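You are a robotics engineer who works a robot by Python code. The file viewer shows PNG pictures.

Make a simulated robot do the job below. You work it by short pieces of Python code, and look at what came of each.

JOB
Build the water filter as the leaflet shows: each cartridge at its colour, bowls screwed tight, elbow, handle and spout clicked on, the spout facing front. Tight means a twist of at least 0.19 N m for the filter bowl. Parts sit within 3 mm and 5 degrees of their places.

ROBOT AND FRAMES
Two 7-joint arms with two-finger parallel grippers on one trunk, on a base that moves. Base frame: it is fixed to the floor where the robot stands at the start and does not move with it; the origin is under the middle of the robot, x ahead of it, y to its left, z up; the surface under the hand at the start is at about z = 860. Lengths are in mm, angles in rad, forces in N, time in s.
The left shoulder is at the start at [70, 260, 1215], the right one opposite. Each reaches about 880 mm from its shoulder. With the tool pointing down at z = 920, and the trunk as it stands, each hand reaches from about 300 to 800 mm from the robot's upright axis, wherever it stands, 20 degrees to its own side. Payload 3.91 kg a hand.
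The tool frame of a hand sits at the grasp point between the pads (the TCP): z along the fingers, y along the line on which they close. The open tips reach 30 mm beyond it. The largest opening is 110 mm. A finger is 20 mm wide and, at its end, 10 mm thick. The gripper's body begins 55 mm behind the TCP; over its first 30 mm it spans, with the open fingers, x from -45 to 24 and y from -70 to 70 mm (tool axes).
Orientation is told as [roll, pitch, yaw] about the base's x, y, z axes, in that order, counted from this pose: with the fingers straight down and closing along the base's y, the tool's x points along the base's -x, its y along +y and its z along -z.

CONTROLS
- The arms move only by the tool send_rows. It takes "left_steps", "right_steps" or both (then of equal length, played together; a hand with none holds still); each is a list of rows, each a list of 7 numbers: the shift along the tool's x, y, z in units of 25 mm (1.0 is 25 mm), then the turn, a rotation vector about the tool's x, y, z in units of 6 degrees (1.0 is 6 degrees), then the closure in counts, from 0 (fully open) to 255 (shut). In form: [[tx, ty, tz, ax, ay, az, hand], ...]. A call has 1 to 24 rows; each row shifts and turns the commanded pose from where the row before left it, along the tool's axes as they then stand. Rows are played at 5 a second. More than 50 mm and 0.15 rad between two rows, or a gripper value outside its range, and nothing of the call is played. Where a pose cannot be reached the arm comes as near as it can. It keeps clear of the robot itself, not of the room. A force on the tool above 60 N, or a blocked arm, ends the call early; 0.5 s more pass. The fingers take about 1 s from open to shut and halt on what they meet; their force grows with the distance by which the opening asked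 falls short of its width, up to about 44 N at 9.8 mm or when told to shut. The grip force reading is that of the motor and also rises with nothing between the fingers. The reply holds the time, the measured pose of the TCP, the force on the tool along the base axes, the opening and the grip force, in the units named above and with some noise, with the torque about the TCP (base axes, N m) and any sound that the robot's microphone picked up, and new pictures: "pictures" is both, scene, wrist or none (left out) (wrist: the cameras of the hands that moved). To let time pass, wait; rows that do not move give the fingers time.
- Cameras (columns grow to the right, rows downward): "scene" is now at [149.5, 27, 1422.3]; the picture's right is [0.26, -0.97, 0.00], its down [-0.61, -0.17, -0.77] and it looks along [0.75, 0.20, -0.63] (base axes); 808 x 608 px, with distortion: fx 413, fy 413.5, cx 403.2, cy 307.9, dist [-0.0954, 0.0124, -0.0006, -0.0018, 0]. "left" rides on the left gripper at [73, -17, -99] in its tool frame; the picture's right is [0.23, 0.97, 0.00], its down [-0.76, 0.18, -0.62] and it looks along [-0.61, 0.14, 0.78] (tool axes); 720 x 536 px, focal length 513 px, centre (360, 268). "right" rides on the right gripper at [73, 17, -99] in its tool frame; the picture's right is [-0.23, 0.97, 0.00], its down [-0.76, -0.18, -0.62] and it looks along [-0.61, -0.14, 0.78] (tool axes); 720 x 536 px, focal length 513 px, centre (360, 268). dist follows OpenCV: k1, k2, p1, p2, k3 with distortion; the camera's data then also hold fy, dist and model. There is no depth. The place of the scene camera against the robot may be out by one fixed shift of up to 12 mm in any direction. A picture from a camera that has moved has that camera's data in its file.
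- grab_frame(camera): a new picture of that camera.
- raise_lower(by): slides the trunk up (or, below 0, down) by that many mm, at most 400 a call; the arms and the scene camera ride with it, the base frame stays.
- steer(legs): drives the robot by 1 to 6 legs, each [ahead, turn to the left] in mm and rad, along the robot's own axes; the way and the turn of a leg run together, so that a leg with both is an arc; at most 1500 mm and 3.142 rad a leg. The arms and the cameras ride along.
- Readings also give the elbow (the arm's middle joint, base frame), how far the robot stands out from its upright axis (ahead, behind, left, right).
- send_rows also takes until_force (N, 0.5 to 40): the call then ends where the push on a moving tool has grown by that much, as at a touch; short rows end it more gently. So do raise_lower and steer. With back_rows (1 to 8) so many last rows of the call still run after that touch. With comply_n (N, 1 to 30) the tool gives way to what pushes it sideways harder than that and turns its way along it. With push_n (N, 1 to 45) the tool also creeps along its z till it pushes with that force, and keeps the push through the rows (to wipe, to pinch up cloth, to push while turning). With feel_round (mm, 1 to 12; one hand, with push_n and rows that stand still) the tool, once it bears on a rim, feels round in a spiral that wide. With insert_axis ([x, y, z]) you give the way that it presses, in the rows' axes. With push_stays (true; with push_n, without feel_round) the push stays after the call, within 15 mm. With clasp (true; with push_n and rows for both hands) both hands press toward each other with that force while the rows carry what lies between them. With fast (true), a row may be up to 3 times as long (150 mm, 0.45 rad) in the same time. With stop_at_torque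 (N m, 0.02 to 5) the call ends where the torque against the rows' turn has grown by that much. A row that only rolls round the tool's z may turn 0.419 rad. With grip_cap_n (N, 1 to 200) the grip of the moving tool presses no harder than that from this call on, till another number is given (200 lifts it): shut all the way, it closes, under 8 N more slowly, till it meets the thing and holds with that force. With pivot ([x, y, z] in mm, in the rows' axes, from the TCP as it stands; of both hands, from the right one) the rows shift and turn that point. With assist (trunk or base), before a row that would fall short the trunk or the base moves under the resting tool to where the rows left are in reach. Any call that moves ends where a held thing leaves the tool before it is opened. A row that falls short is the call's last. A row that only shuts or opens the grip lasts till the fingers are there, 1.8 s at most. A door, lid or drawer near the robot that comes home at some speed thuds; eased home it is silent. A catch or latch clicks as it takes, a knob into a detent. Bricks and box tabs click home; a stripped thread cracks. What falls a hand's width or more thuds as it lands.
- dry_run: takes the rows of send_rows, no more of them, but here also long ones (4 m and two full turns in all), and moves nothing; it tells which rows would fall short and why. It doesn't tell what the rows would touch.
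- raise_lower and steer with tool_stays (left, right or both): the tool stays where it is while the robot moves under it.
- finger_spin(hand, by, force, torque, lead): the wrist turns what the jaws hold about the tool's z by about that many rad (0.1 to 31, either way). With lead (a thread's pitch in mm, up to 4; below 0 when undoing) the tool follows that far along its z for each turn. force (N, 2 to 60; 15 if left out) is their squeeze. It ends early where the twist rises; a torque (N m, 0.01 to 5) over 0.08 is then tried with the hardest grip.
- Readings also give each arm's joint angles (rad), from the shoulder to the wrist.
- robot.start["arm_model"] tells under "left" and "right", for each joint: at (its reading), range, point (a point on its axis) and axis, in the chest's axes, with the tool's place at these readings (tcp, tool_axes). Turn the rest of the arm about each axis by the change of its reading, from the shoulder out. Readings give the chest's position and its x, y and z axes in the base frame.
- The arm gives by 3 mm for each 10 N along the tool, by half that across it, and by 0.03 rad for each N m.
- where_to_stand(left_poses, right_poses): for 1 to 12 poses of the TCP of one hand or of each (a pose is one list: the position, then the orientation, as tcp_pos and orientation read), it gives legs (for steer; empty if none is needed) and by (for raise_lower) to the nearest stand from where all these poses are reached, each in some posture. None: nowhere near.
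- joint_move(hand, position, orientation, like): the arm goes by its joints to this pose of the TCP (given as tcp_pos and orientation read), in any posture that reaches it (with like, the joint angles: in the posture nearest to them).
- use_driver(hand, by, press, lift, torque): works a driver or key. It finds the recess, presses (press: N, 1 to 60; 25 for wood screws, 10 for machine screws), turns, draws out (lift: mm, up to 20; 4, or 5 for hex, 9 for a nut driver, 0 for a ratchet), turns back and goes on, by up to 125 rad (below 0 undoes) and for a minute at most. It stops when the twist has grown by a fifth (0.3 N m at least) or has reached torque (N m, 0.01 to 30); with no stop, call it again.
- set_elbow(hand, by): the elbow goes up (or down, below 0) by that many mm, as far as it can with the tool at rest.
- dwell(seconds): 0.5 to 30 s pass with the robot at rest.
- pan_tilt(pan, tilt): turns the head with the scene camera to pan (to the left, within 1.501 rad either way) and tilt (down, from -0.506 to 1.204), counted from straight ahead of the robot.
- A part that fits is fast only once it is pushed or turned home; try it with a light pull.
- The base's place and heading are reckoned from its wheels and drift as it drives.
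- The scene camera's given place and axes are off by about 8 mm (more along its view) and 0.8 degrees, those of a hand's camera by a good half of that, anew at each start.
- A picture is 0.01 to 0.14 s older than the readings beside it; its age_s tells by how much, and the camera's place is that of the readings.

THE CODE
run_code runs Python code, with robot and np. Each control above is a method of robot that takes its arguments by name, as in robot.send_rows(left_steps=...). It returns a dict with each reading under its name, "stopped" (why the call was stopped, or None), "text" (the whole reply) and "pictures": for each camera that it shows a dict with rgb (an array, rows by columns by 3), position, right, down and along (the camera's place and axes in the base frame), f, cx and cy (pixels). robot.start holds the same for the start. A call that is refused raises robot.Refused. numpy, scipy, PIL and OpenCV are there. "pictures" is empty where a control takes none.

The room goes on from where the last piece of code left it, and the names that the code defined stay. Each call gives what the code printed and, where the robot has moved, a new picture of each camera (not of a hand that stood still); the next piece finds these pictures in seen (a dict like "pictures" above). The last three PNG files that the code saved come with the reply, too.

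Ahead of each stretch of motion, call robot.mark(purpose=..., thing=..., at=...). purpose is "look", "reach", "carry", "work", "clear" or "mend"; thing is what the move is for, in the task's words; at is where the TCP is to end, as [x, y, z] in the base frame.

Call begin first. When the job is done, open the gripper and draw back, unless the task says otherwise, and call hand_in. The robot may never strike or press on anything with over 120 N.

Request:
begin()

```text
The code runs in /workdir/runs/start0.
clock: 0.0
left_tcp_pos: [544.8, 335.1, 1198.1]
left_orientation: [0.001, 0.0, 0.001]
left_force: [0.3, -1.1, 0.1]
left_moment: [0.01, -0.01, -0.02]
left_width: 110.1
left_grip_force: 0.1
left_joint angles: [2.386, 0.529, -2.236, 1.496, -1.459, 0.689, 2.339]
left_elbow: [315.4, 428.9, 1450.9]
right_tcp_pos: [566.7, -137.8, 1174.9]
right_orientation: [0.0, -0.002, 0.001]
right_force: [0.7, -0.7, 0.6]
right_moment: [0.03, 0.0, 0.01]
right_width: 109.9
right_grip_force: 0.1
right_joint angles: [2.201, 0.185, -1.967, 1.361, -1.461, 0.656, 2.658]
right_elbow: [378.3, -301.2, 1429.0]
trunk travel left (down, up): [-725.0, 215.0]
robot x, y, heading: [-2.1, -3.4, 0.001]
stands out: [620.0, 284.0, 514.0, 379.0]
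chest position: [0.7, 0.3, 1216.0]
chest axes: [[1.0, 0.0, -0.0002], [0.0, 1.0, -0.0001], [0.0002, 0.0001, 1.0]]
head pan, tilt: [0.265, 0.688]
at 0 s; pictures: scene, right, left
```

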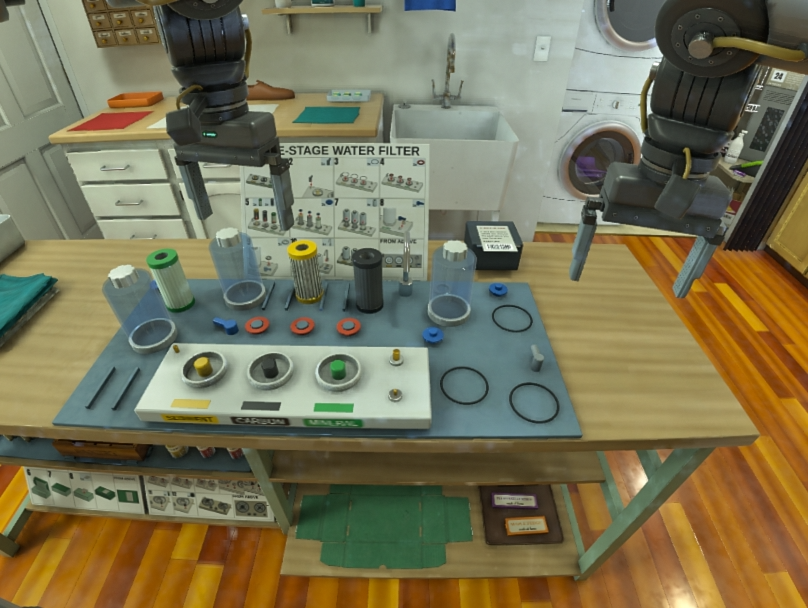

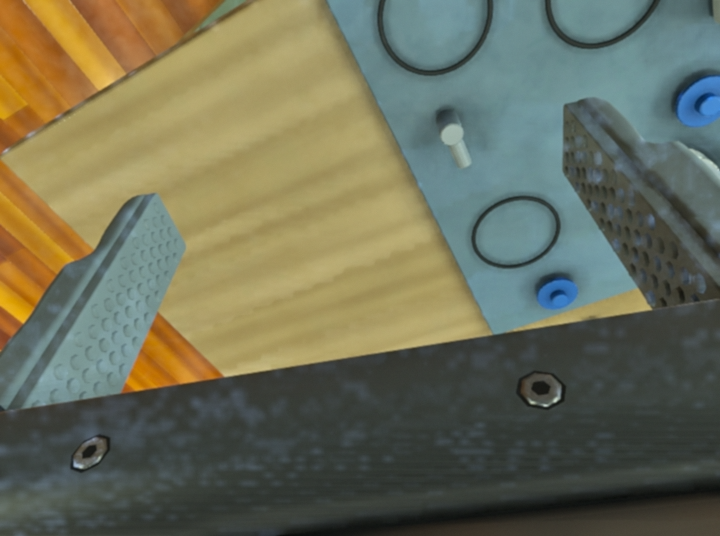

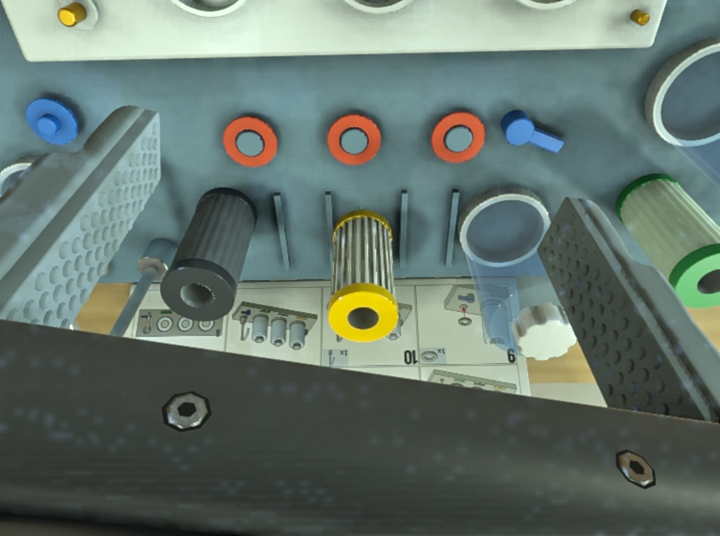

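```python
from PIL import Image
import cv2, os
print(robot.start.keys())
for k,v in robot.start['pictures'].items():
    print(k,{a:(b if a!='rgb' else b.shape) for a,b in v.items()})
print(robot.start['arm_model'])
def crop(p,box,s,name):
    im=Image.fromarray(p['rgb'] if isinstance(p,dict) else p).crop(box)
    im=im.resize((int(im.width*s),int(im.height*s)),Image.LANCZOS); im.save(name)
S0=robot.start['pictures']
crop(S0['scene'],(230,135,440,290),6,'a.png')
crop(S0['scene'],(40,215,330,440),4.5,'b.png')
crop(S0['scene'],(320,205,600,445),4.5,'c.png')
print([m for m in dir(robot) if not m.startswith('_')])
```

```text
dict_keys(['stopped', 'text', 'clock', 'left_tcp_pos', 'left_orientation', 'left_force', 'left_moment', 'left_width', 'left_grip_force', 'left_joint angles', 'left_elbow', 'right_tcp_pos', 'right_orientation', 'right_force', 'right_moment', 'right_width', 'right_grip_force', 'right_joint angles', 'right_elbow', 'trunk travel left (down, up)', 'robot x, y, heading', 'stands out', 'chest position', 'chest axes', 'head pan, tilt', 'pictures', 'arm_model'])
scene {'position': array([ 149.5,   27. , 1422.3]), 'right': array([ 0.2618, -0.9651,  0.    ]), 'down': array([-0.6127, -0.1662, -0.7727]), 'along': array([ 0.7457,  0.2022, -0.6348]), 'f': 413.0, 'cx': 403.2, 'cy': 307.9, 'fy': 413.5, 'dist': array([-0.0954,  0.0124, -0.0006, -0.0018,  0.    ]), 'model': 'radial', 'age_s': 0.044, 'rgb': (608, 808, 3)}
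right {'position': array([ 494.8, -121.6, 1273.6]), 'right': array([ 2.268e-01,  9.740e-01, -4.000e-04]), 'down': array([ 0.7613, -0.1771,  0.6237]), 'along': array([ 0.6073, -0.1418, -0.7817]), 'f': 513.0, 'cx': 360.0, 'cy': 268.0, 'age_s': 0.021, 'rgb': (536, 720, 3)}
left {'position': array([ 470.1,  317.7, 1298.5]), 'right': array([-2.272e-01,  9.738e-01, -5.000e-04]), 'down': array([0.762 , 0.1781, 0.6226]), 'along': array([ 0.6064,  0.1411, -0.7825]), 'f': 513.0, 'cx': 360.0, 'cy': 268.0, 'age_s': 0.037, 'rgb': (536, 720, 3)}
{'left': {'at': [2.38656, 0.52971, -2.23507, 1.49592, -1.45997, 0.69028, 2.33892], 'range': [[-1.15192, 2.96706], [-0.40143, 2.56563], [-2.56563, 2.56563], [0.03491, 2.51327], [-1.46608, 1.46608], [-2.00713, 2.00713], [-3.00197, 3.00197]], 'point': [[69.8, 187.7, 0.1], [69.8, 260.0, 0.1], [136.9, 317.4, 71.5], [315.9, 430.1, 233.9], [509.7, 298.9, 233.8], [544.0, 334.4, 174.1], [544.0, 334.4, 119.1]], 'axis': [[0.0, -1.0, -0.0001], [-0.7284, -0.0001, 0.6851], [-0.5913, -0.5052, -0.6286], [0.3601, 0.5321, -0.7663], [-0.5356, -0.5546, -0.6368], [-0.7193, 0.6947, -0.0001], [-0.0001, -0.0001, 1.0]], 'slides': [False, False, False, False, False, False, False], 'tcp': [544.1, 334.4, -15.9], 'tool_axes': [[-1.0, -0.0001, -0.0001], [-0.0001, 1.0, 0.0001], [0.0001, 0.0001, -1.0]]}, 'right': {'at': [2.20086, 0.18448, -1.96751, 1.36153, -1.45997, 0.65694, 2.65849], 'range': [[-1.15192, 2.96706], [-0.40143, 2.56563], [-2.56563, 2.56563], [0.03491, 2.51327], [-1.46608, 1.46608], [-2.00713, 2.00713], [-3.00197, 3.00197]], 'point': [[69.8, -187.9, 0.1], [69.8, -260.3, 0.1], [159.9, -281.1, 65.8], [381.6, -301.6, 212.7], [524.4, -116.0, 211.3], [566.3, -138.0, 149.9], [566.3, -138.0, 94.9]], 'axis': [[0.0, -1.0, -0.0001], [0.5893, 0.0001, -0.8079], [0.7942, -0.1835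, 0.5793], [-0.4862, 0.3798, 0.787], [0.7012, -0.3679, 0.6108], [0.4645, 0.8856, 0.0001], [0.0002, 0.0, -1.0]], 'slides': [False, False, False, False, False, False, False], 'tcp': [566.3, -138.0, -40.1], 'tool_axes': [[-1.0, 0.0, -0.0002], [0.0, 1.0, 0.0], [0.0002, 0.0, -1.0]]}}
['Refused', 'start']
at 0 s; pictures: a.png, b.png, c.png
```

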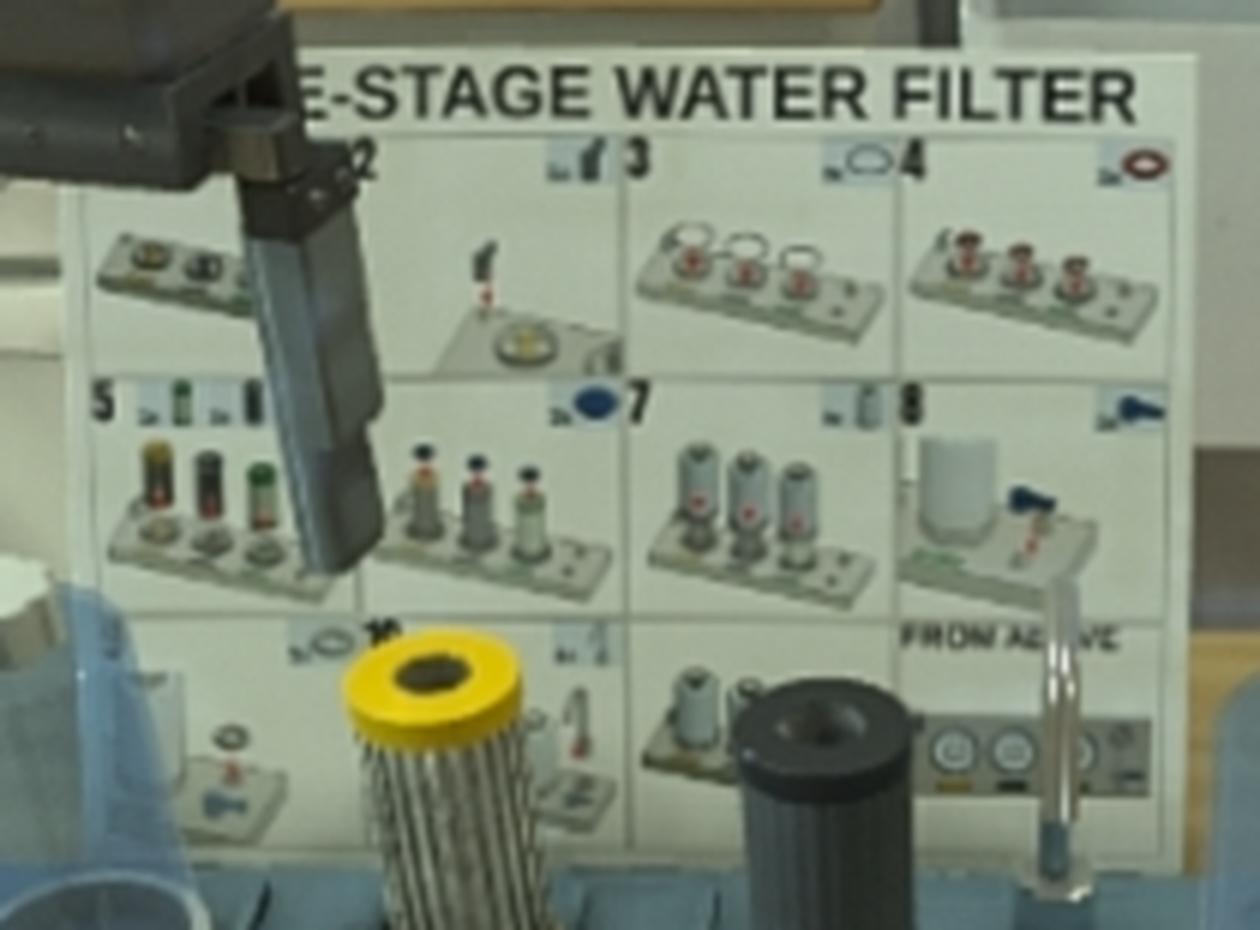

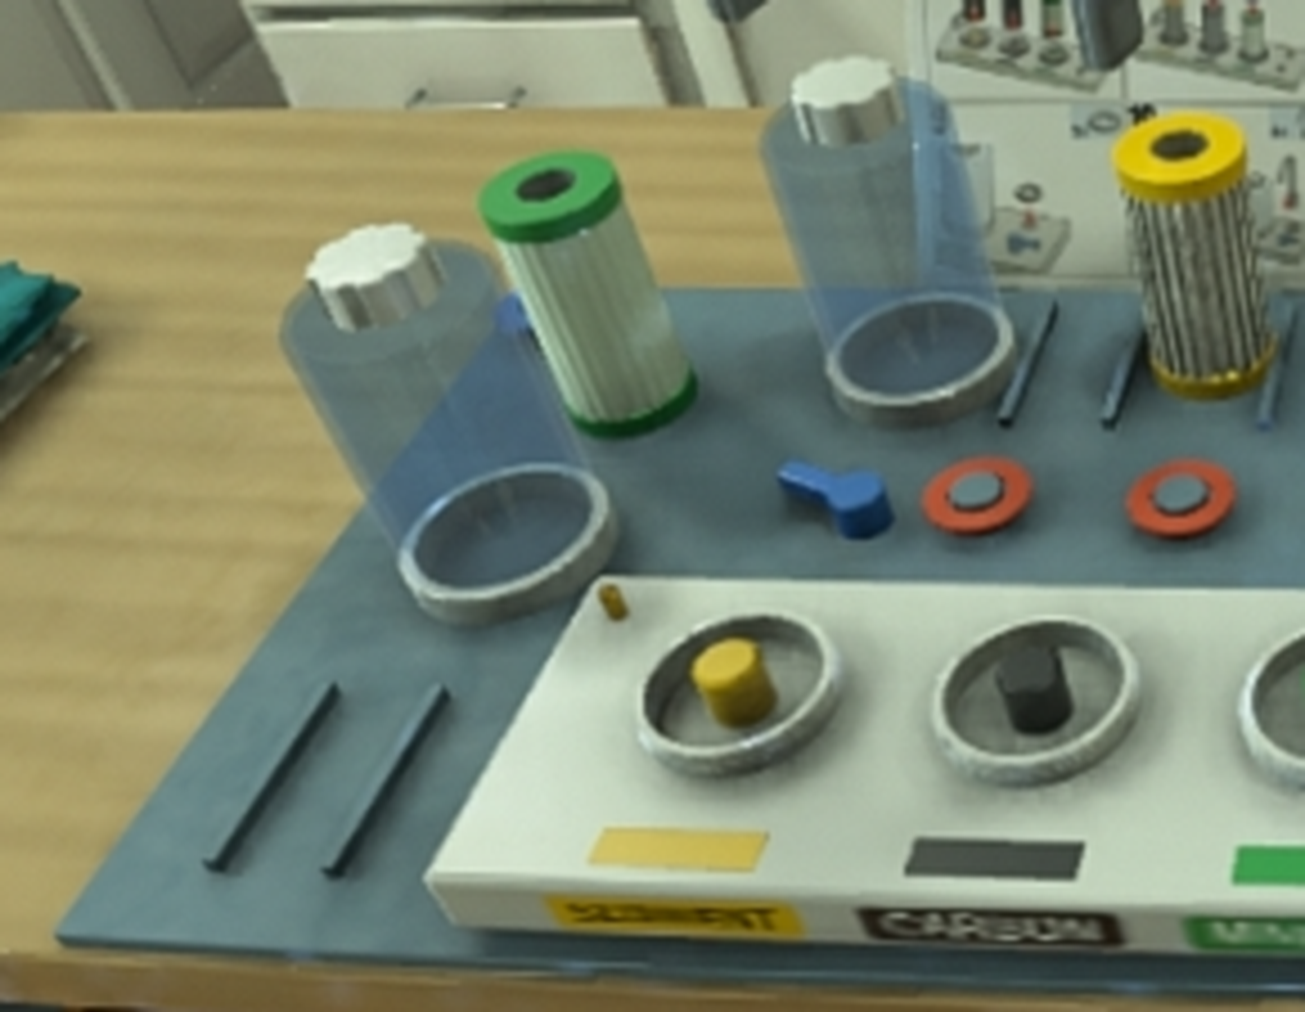

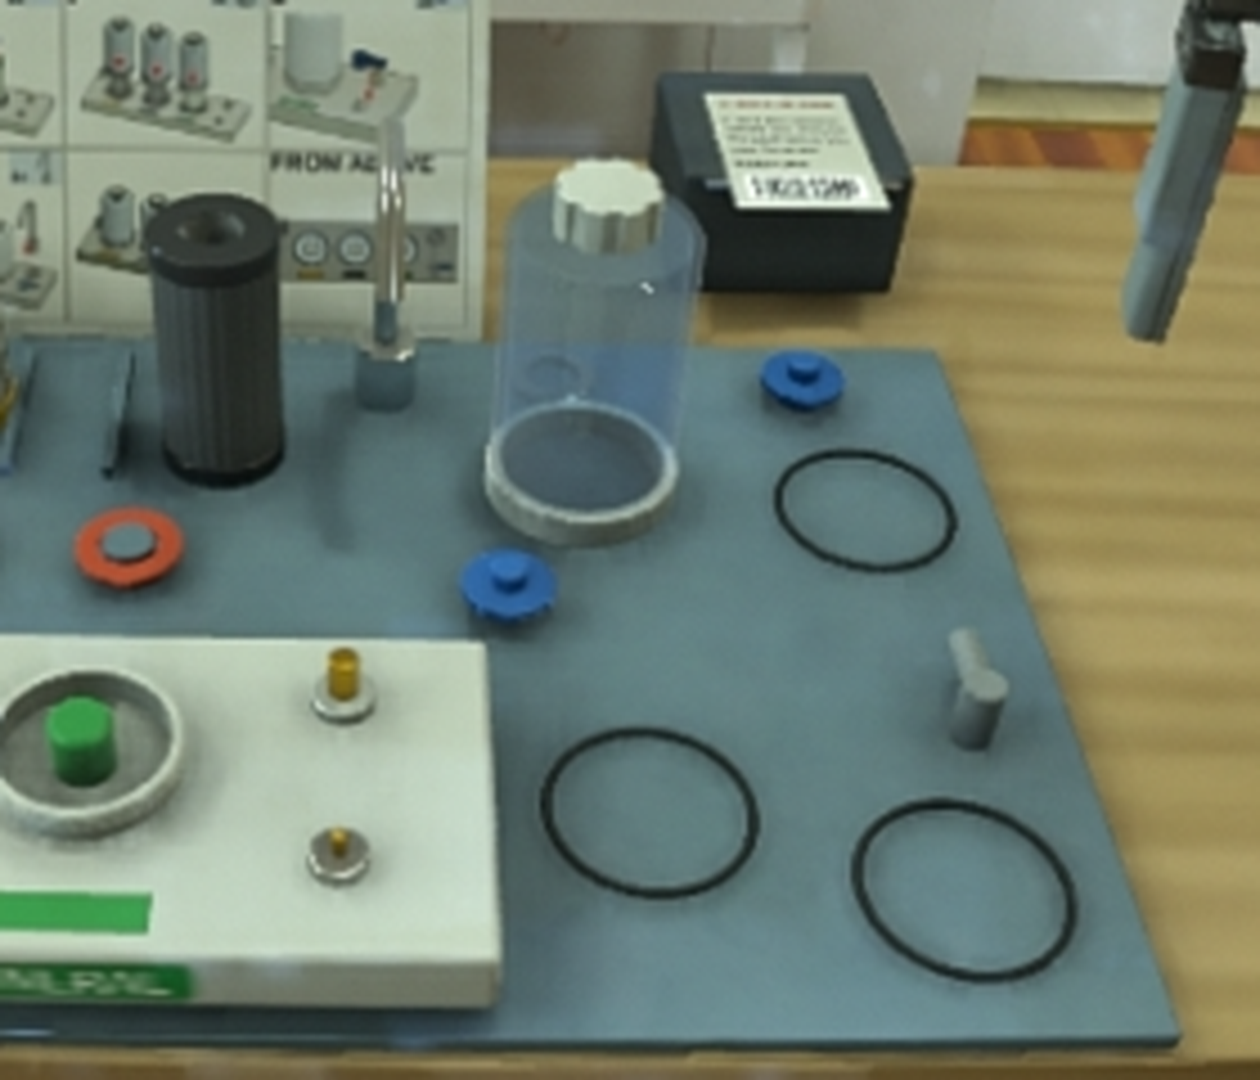

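```python
def avg(cam,n=8):
    fr=[robot.grab_frame(camera=cam)['pictures'][cam] for i in range(n)]
    p=dict(fr[-1]); p['rgb']=np.clip(np.mean([f['rgb'].astype(float) for f in fr],0)+.5,0,255).astype(np.uint8)
    for k in ('position','right','down','along'): p[k]=np.mean([f[k] for f in fr],0)
    return p
A0={c:avg(c) for c in ('scene','left','right')}
def sharp(rgb,s=1.0,a=1.0):
    f=rgb.astype(np.float32); b=cv2.GaussianBlur(f,(0,0),s); return np.clip(f+a*(f-b),0,255).astype(np.uint8)
crop(sharp(A0['scene']['rgb']),(235,140,435,285),7,'a.png')
im=Image.fromarray(sharp(A0['left']['rgb'])).crop((100,260,560,420)).rotate(180); im.resize((460*3,160*3),Image.LANCZOS).save('b.png')
crop(A0['left'],(0,0,720,400),2,'c.png')
```

```text
at 0 s; pictures: a.png, b.png, c.png
```

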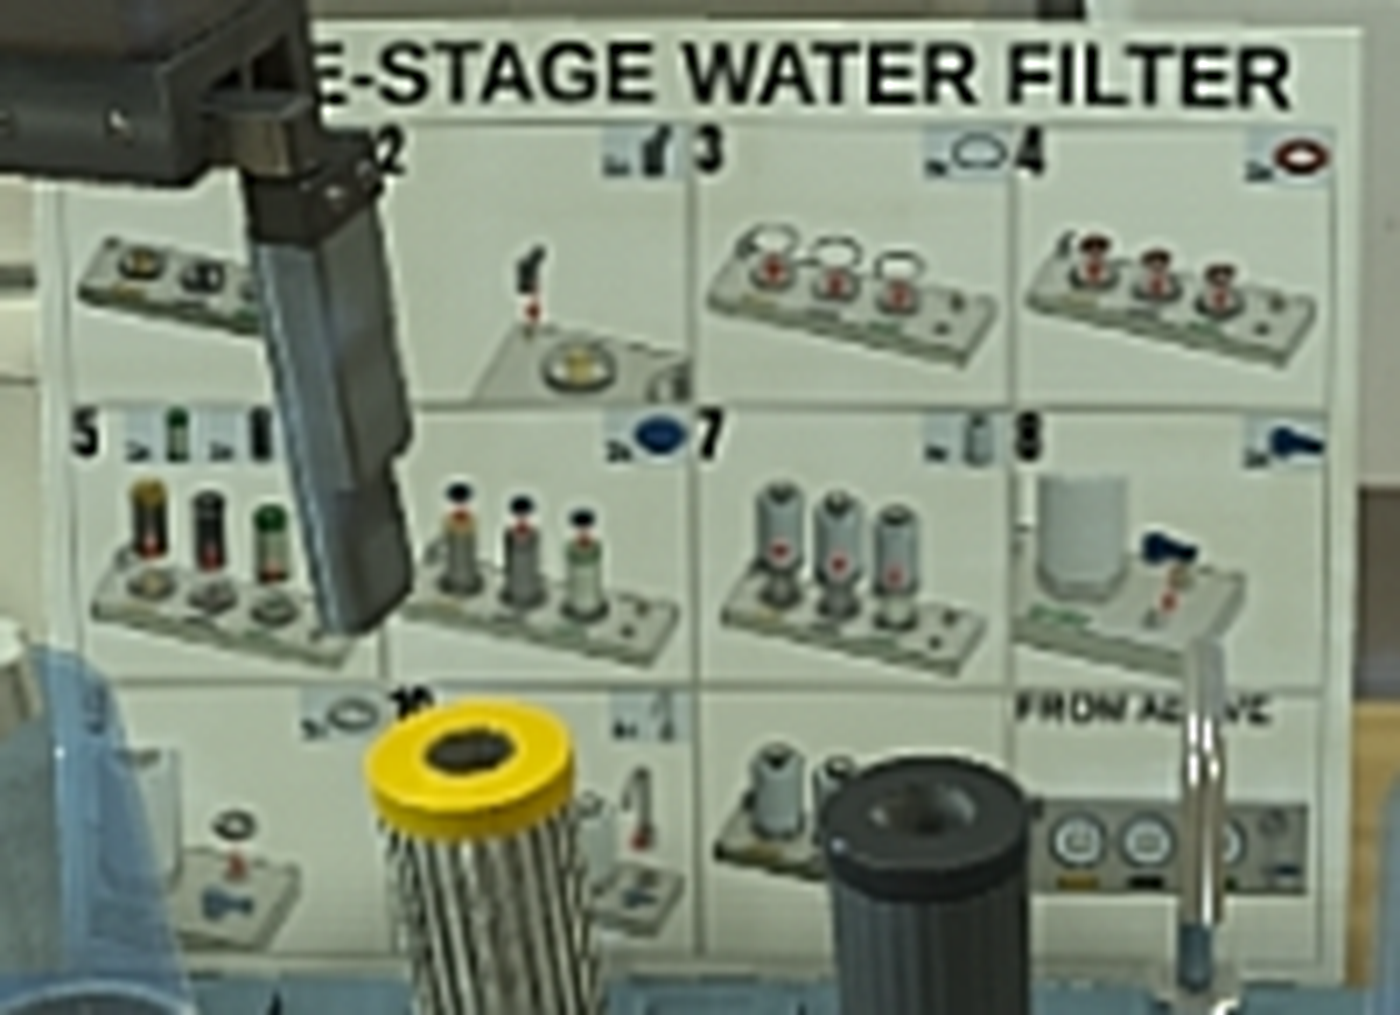

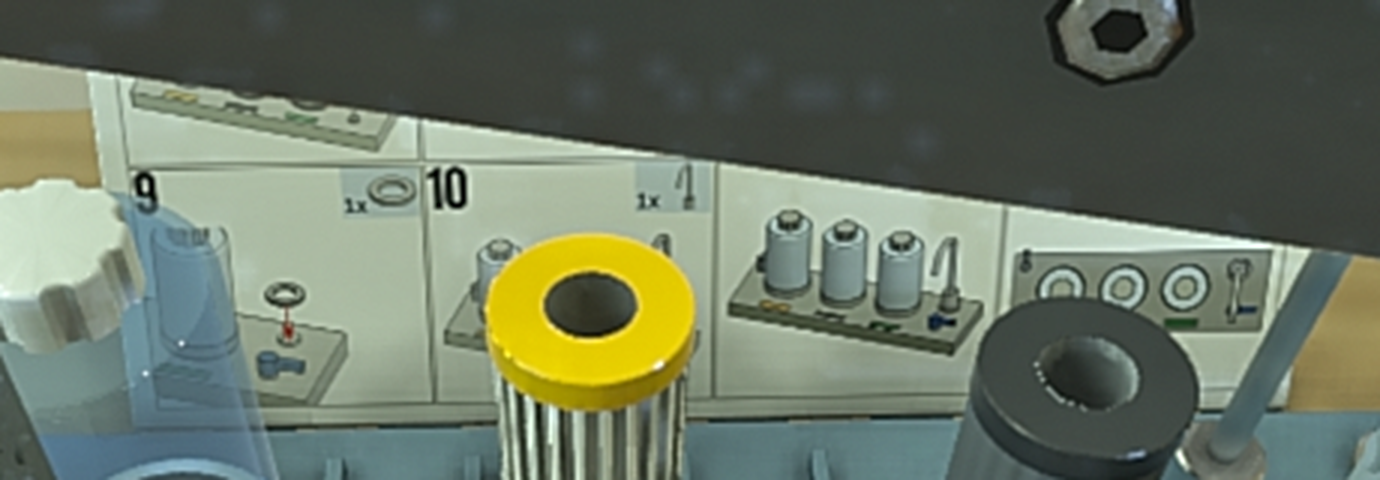

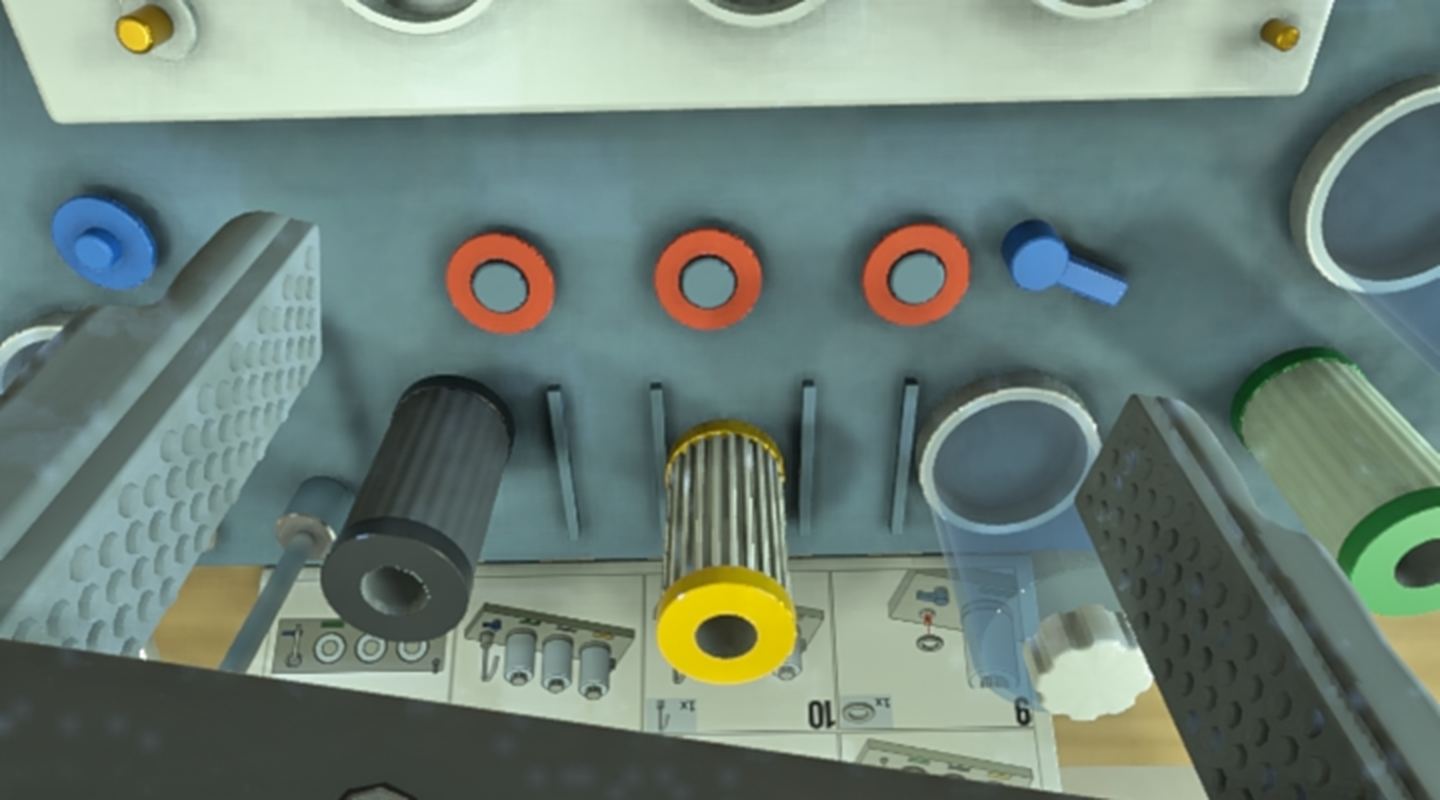

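```python
from scipy.spatial.transform import Rotation as Rot
from scipy.optimize import least_squares
np.set_printoptions(precision=2,suppress=True,linewidth=160)
def camR(p):
    R=np.array([p['right'],p['down'],p['along']]).T
    U,_,Vt=np.linalg.svd(R); return U@Vt
def Kof(p): return np.array([[p['f'],0,p['cx']],[0,p.get('fy',p['f']),p['cy']],[0,0,1.]])
def ray(p,u,v):
    d=p.get('dist',None)
    if d is not None:
        x,y=cv2.undistortPointsIter(np.array([[[u,v]]],float),Kof(p),np.array(d,float),None,None,(3,50,1e-9))[0,0]
    else: x,y=(u-p['cx'])/p['f'],(v-p['cy'])/p['f']
    r=camR(p)@np.array([x,y,1.]); return r/np.linalg.norm(r)
def atz(p,u,v,z):
    r=ray(p,u,v); o=np.array(p['position']); return o+r*(z-o[2])/r[2]
def proj(p,X):
    X=np.atleast_2d(np.array(X,float)); c=(X-np.array(p['position']))@camR(p)
    x=c[:,0]/c[:,2]; y=c[:,1]/c[:,2]
    d=p.get('dist',None)
    if d is not None:
        r2=x*x+y*y; k=1+d[0]*r2+d[1]*r2**2+d[4]*r2**3
        x,y=x*k+2*d[2]*x*y+d[3]*(r2+2*x*x), y*k+d[2]*(r2+2*y*y)+2*d[3]*x*y
    return np.stack([p['cx']+p['f']*x,p['cy']+p.get('fy',p['f'])*y],1)
def tri(obs):
    A=np.zeros((3,3));b=np.zeros(3)
    for p,u,v in obs:
        r=ray(p,u,v);M=np.eye(3)-np.outer(r,r);A+=M;b+=M@np.array(p['position'])
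    X=np.linalg.solve(A,b)
    return X,[np.round(proj(p,X)[0]-[u,v],1) for p,u,v in obs]
from PIL import ImageDraw
def zoom(p,box,s,name,pts=None,curves=None,grid=10,sh=0):
    rgb=p['rgb'] if not sh else sharp(p['rgb'],1.0,sh)
    x0,y0,x1,y1=[int(round(b)) for b in box]
    im=Image.fromarray(rgb).crop((x0,y0,x1,y1)); im=im.resize((int(im.width*s),int(im.height*s)),Image.BICUBIC)
    d=ImageDraw.Draw(im)
    T=lambda u,v:((u-x0+.5)*s,(v-y0+.5)*s)
    if grid:
        for u in range((x0//grid+1)*grid,x1,grid):
            X=T(u,0)[0]; d.line([(X,0),(X,8)],fill=(255,255,0)); d.text((X+2,8),str(u),fill=(255,255,0))
            for v in range((y0//grid+1)*grid,y1,grid):
                X,Y=T(u,v); d.ellipse([X-1,Y-1,X+1,Y+1],fill=(255,0,255))
        for v in range((y0//grid+1)*grid,y1,grid):
            Y=T(0,v)[1]; d.line([(0,Y),(8,Y)],fill=(255,255,0)); d.text((10,Y-5),str(v),fill=(255,255,0))
    for q in (pts if pts is not None else []):
        X,Y=T(*q); d.line([(X-6,Y),(X+6,Y)],fill=(255,0,0)); d.line([(X,Y-6),(X,Y+6)],fill=(255,0,0))
    for c in (curves or []):
        for q in c:
            X,Y=T(*q); d.ellipse([X-.8,Y-.8,X+.8,Y+.8],fill=(255,0,0))
    if name: im.save(name)
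    return im
zoom(A0['scene'],(390,225,570,430),6,'a.png',sh=.7)
zoom(A0['right'],(370,0,720,340),4,'b.png',grid=20)
im=Image.fromarray(sharp(A0['left']['rgb'])).crop((125,290,330,360)).rotate(180); im.resize((205*7,70*7),Image.LANCZOS).save('c.png')
```

```text
at 0 s; pictures: a.png, b.png, c.png
```

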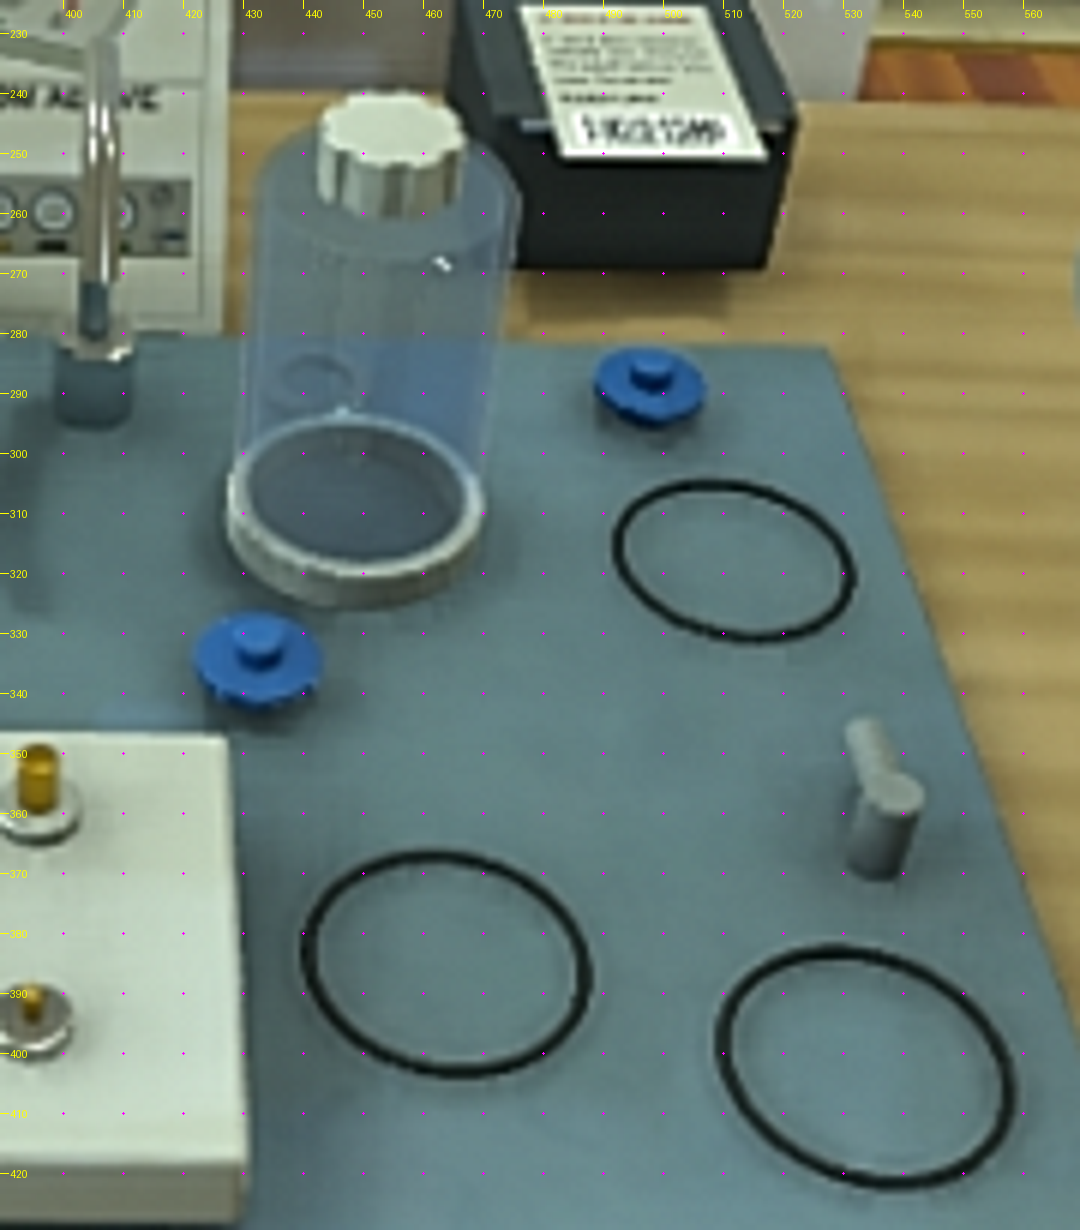

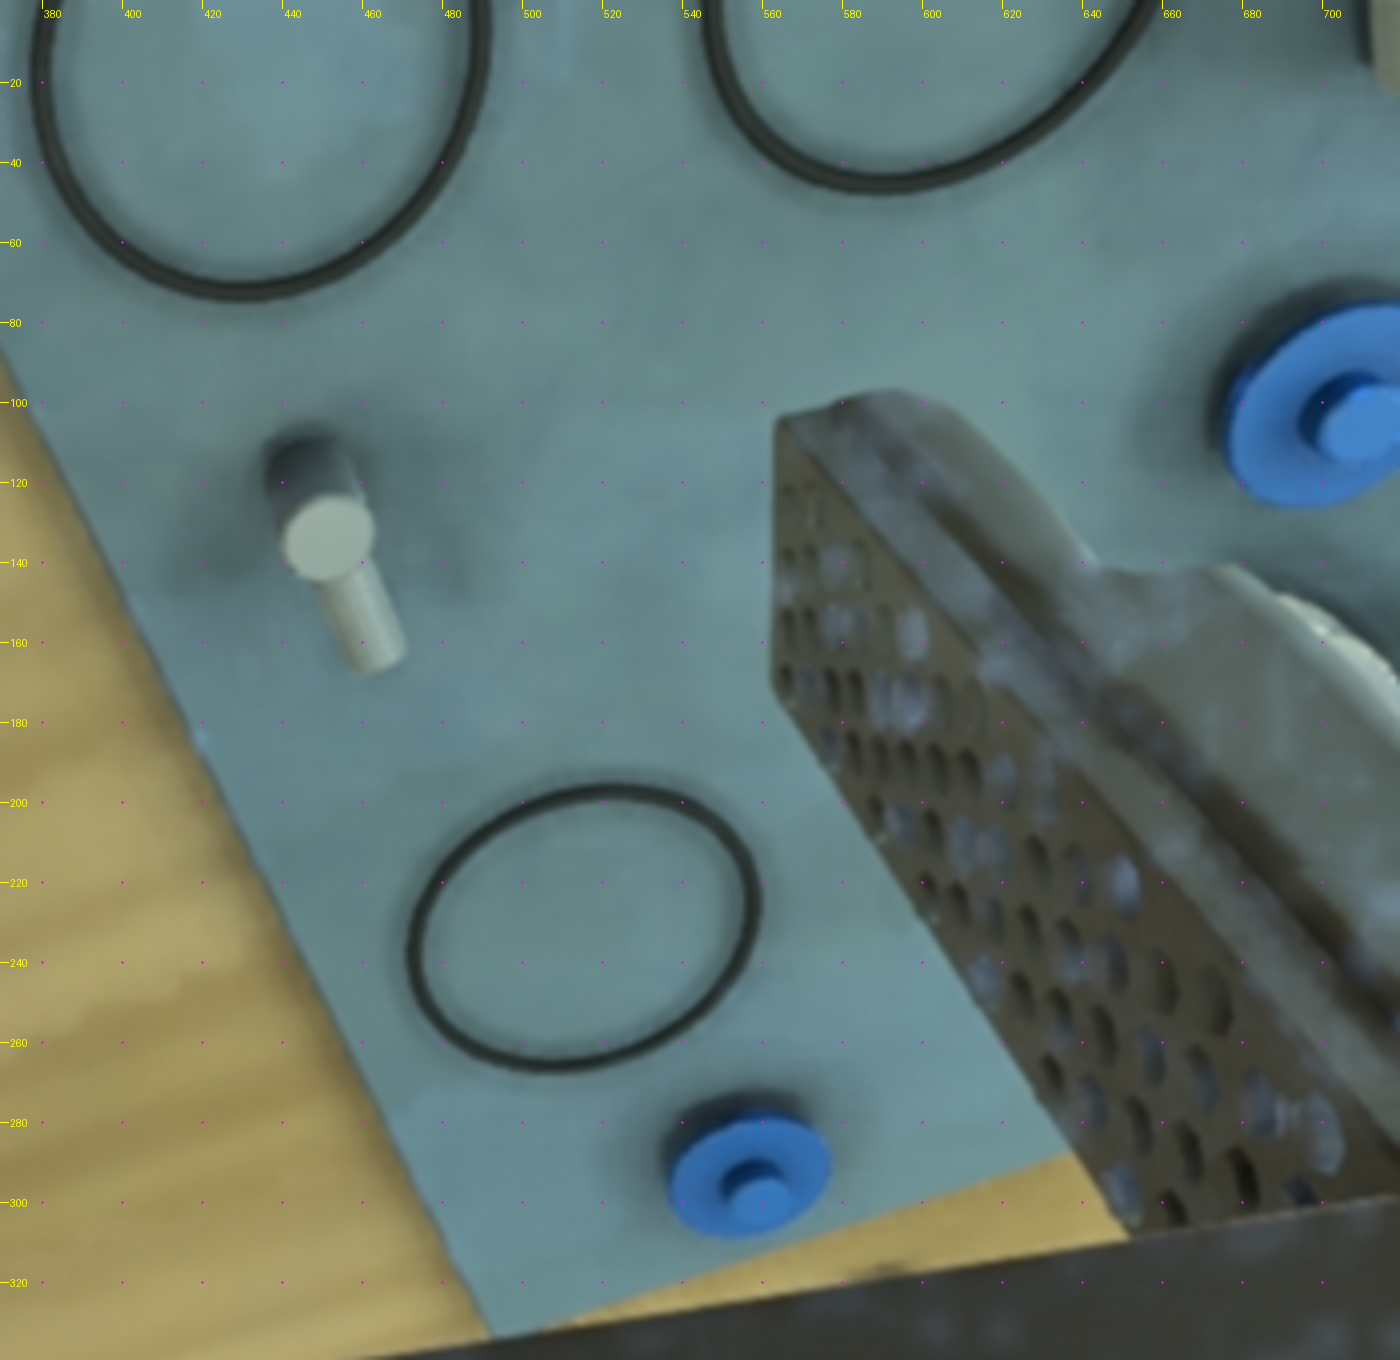

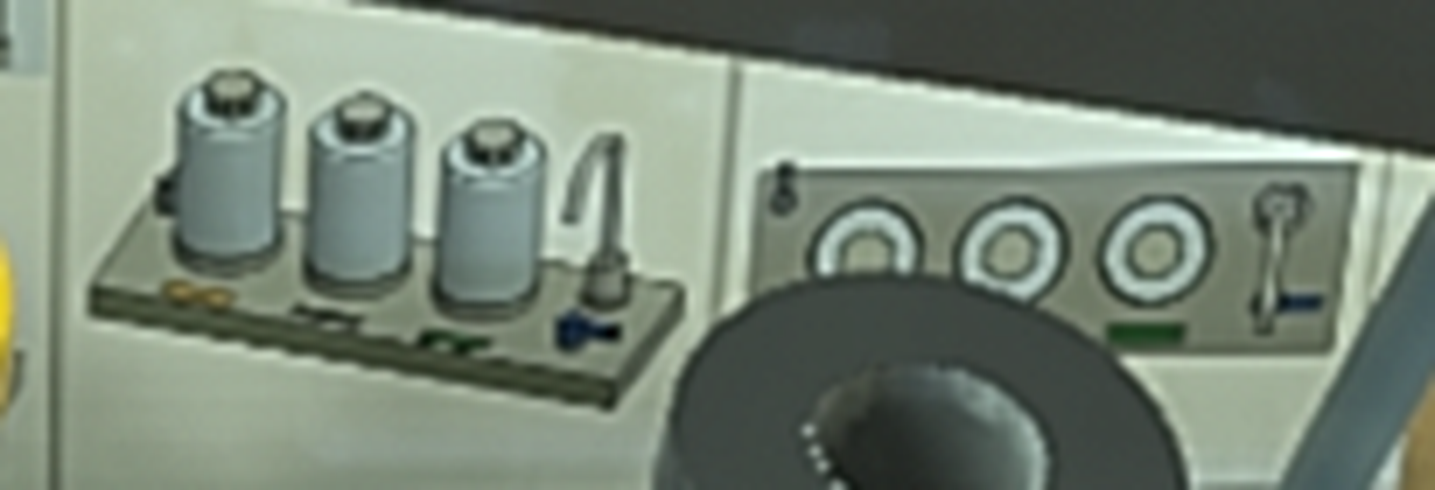

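```python
zoom(A0['scene'],(90,220,280,435),6,'a.png',sh=.7)
zoom(A0['scene'],(260,220,450,435),6,'b.png',sh=.7)
zoom(A0['left'],(0,0,400,360),3.6,'c.png',grid=20)
```

```text
at 0 s; pictures: a.png, b.png, c.png
```

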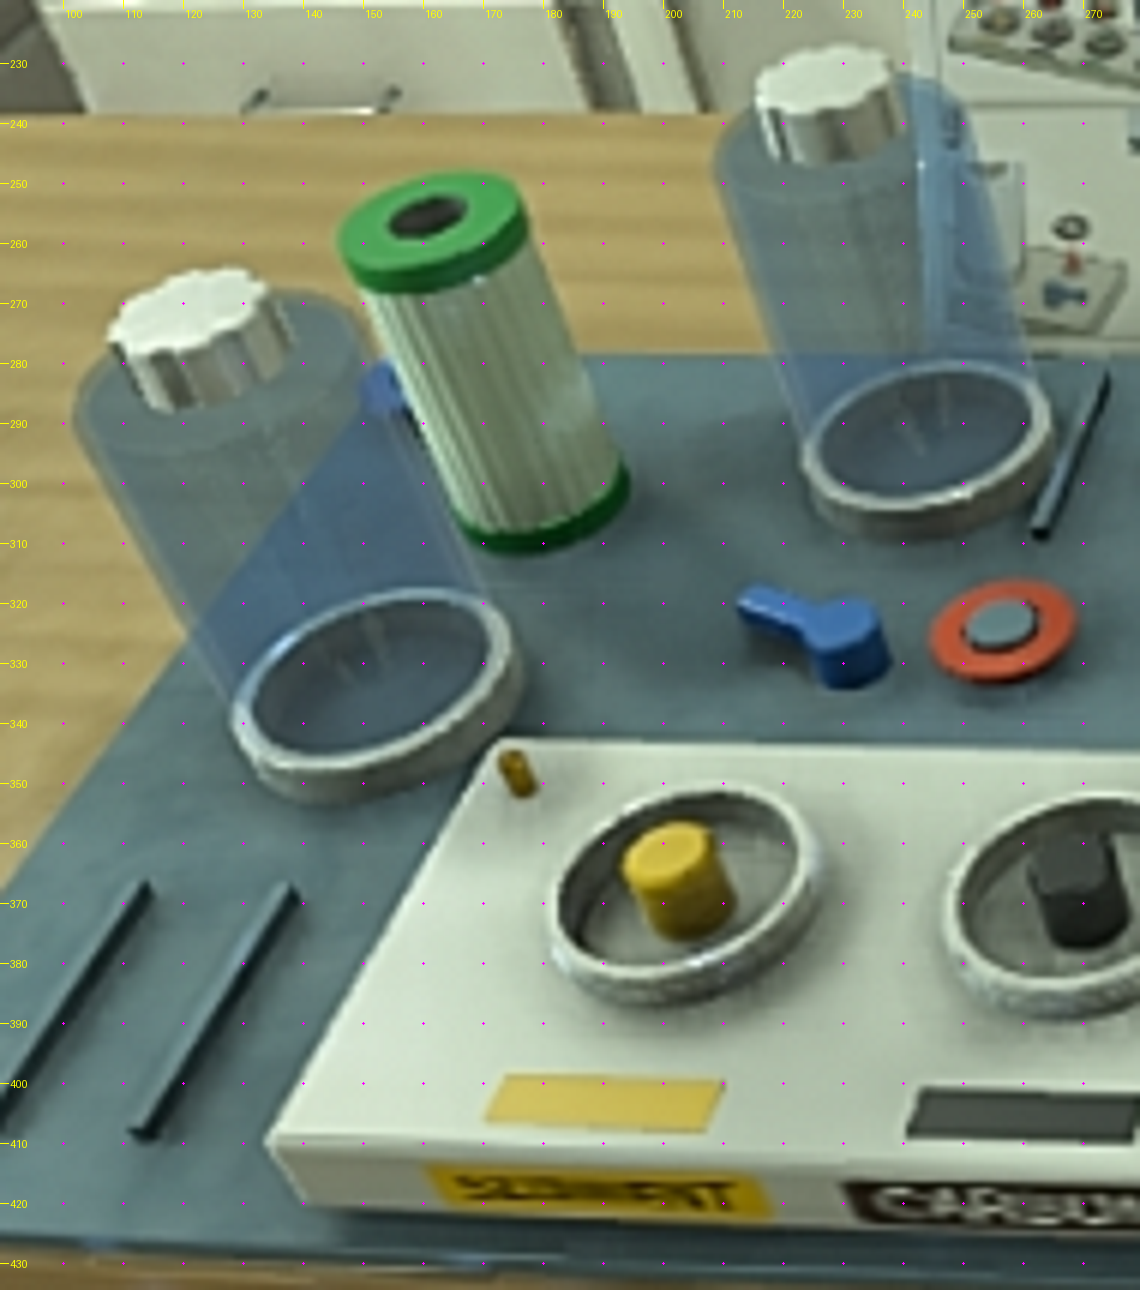

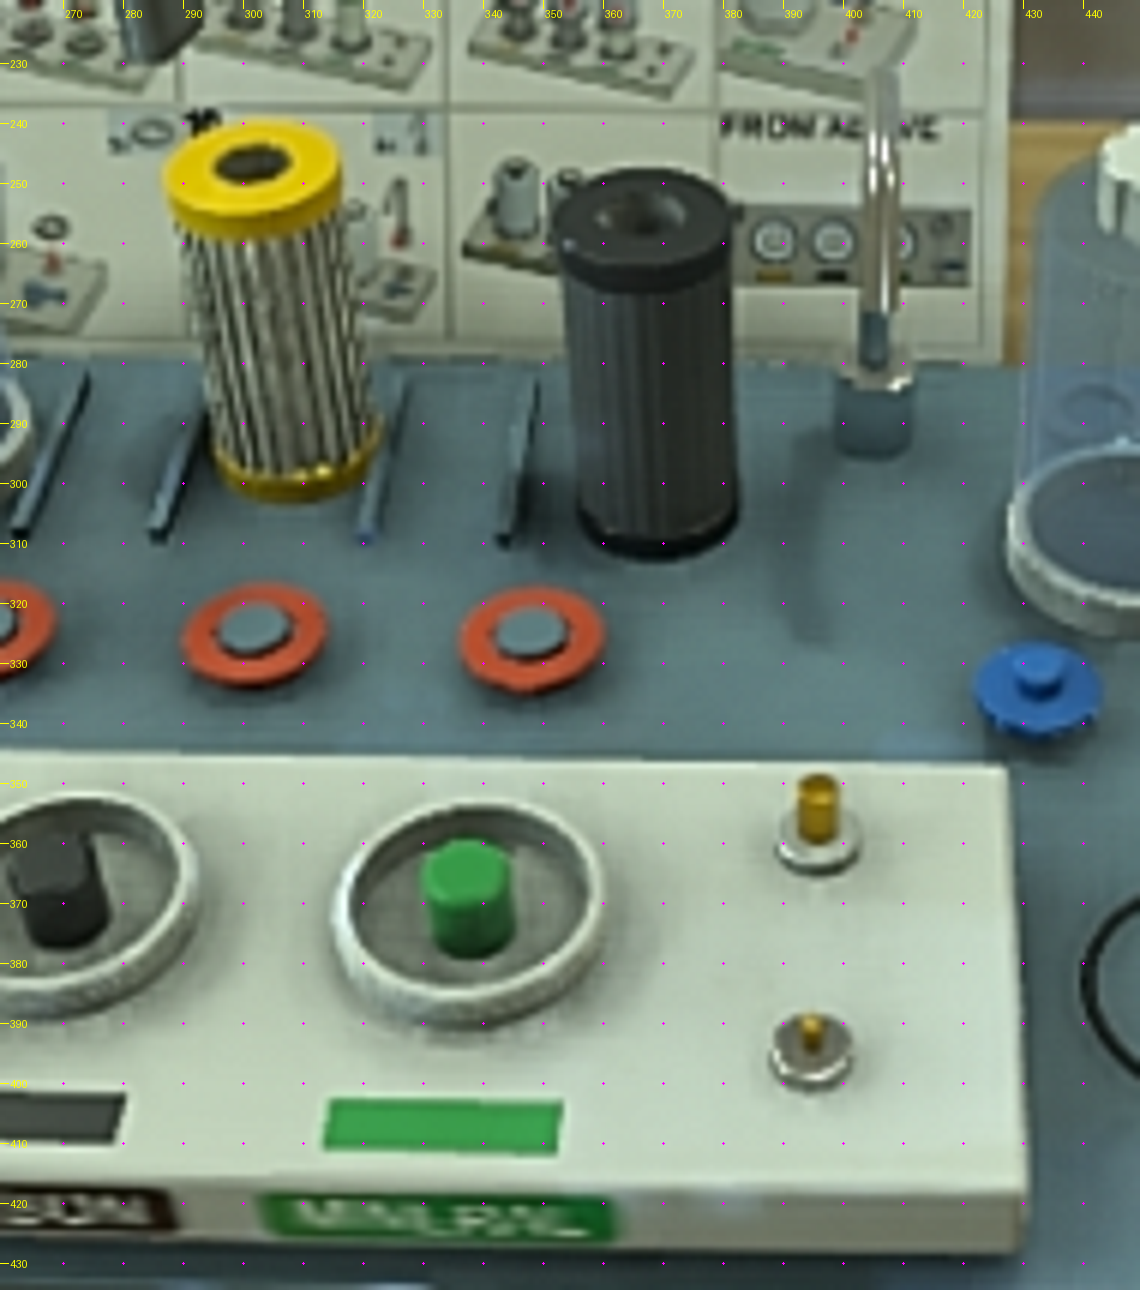

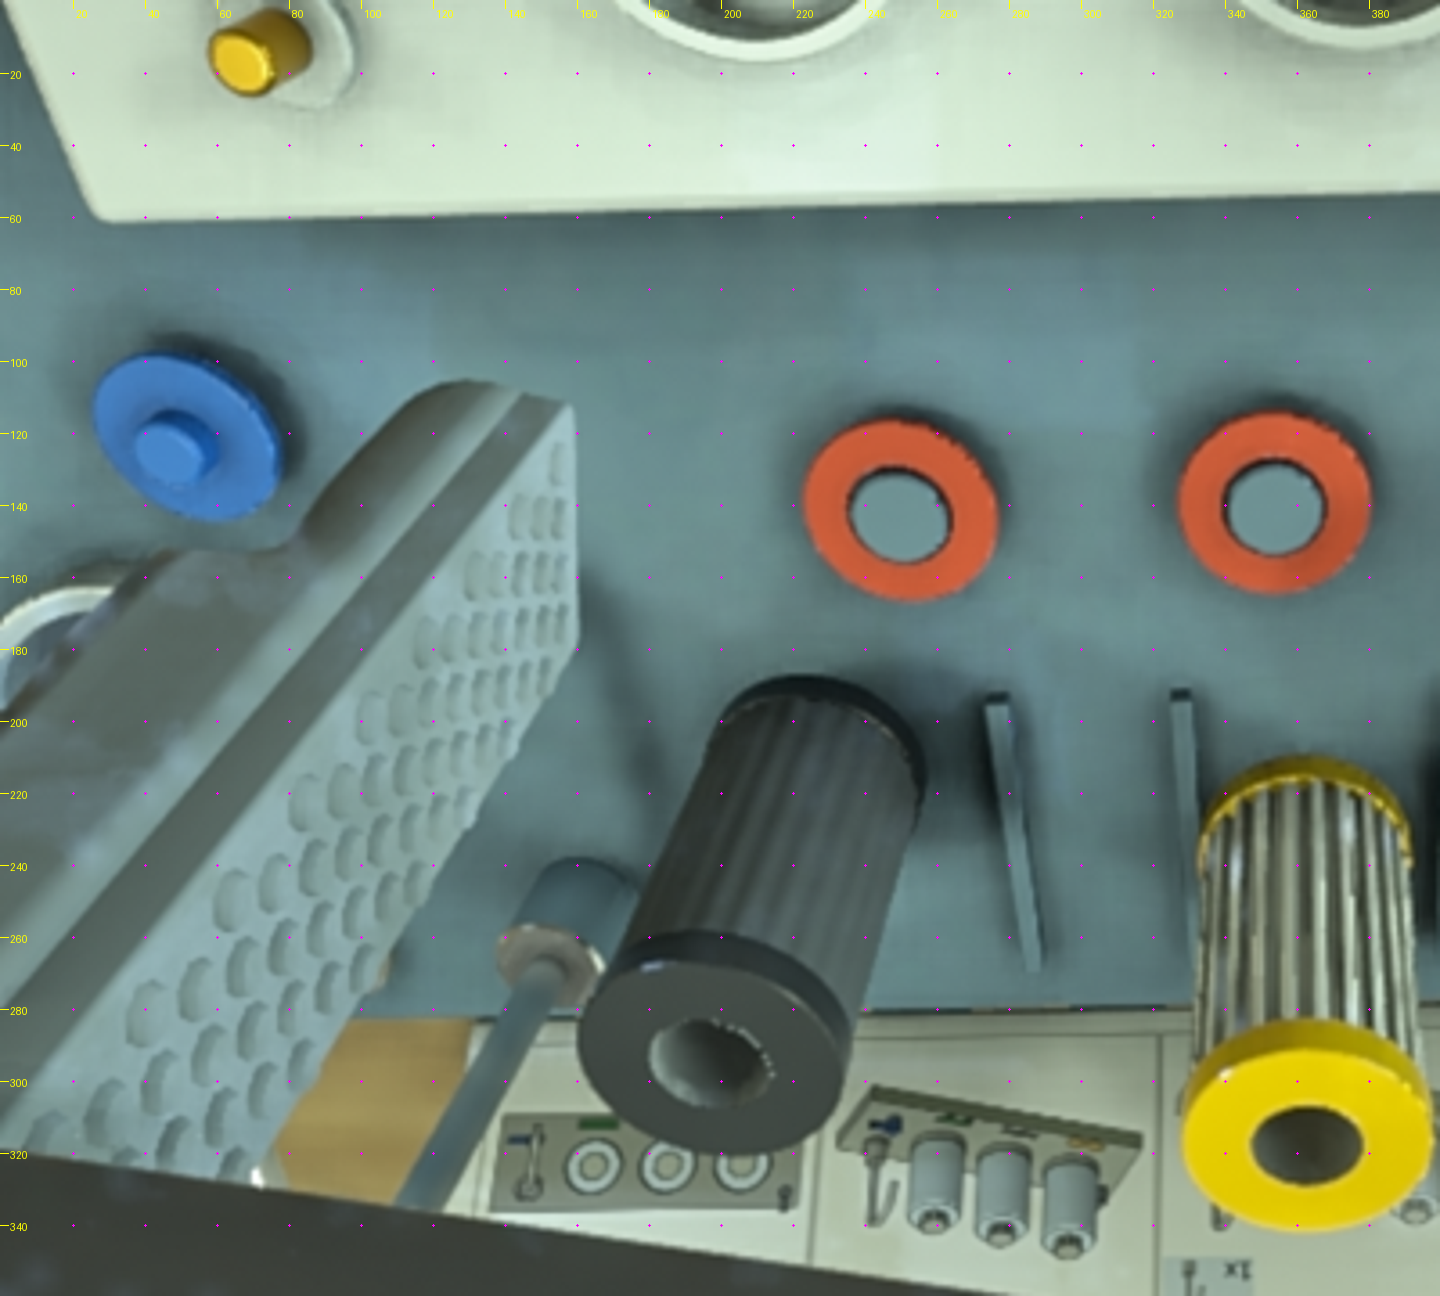

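```python
zoom(A0['left'],(320,0,720,380),3.6,'c.png',grid=20)
```

```text
at 0 s; pictures: c.png
```

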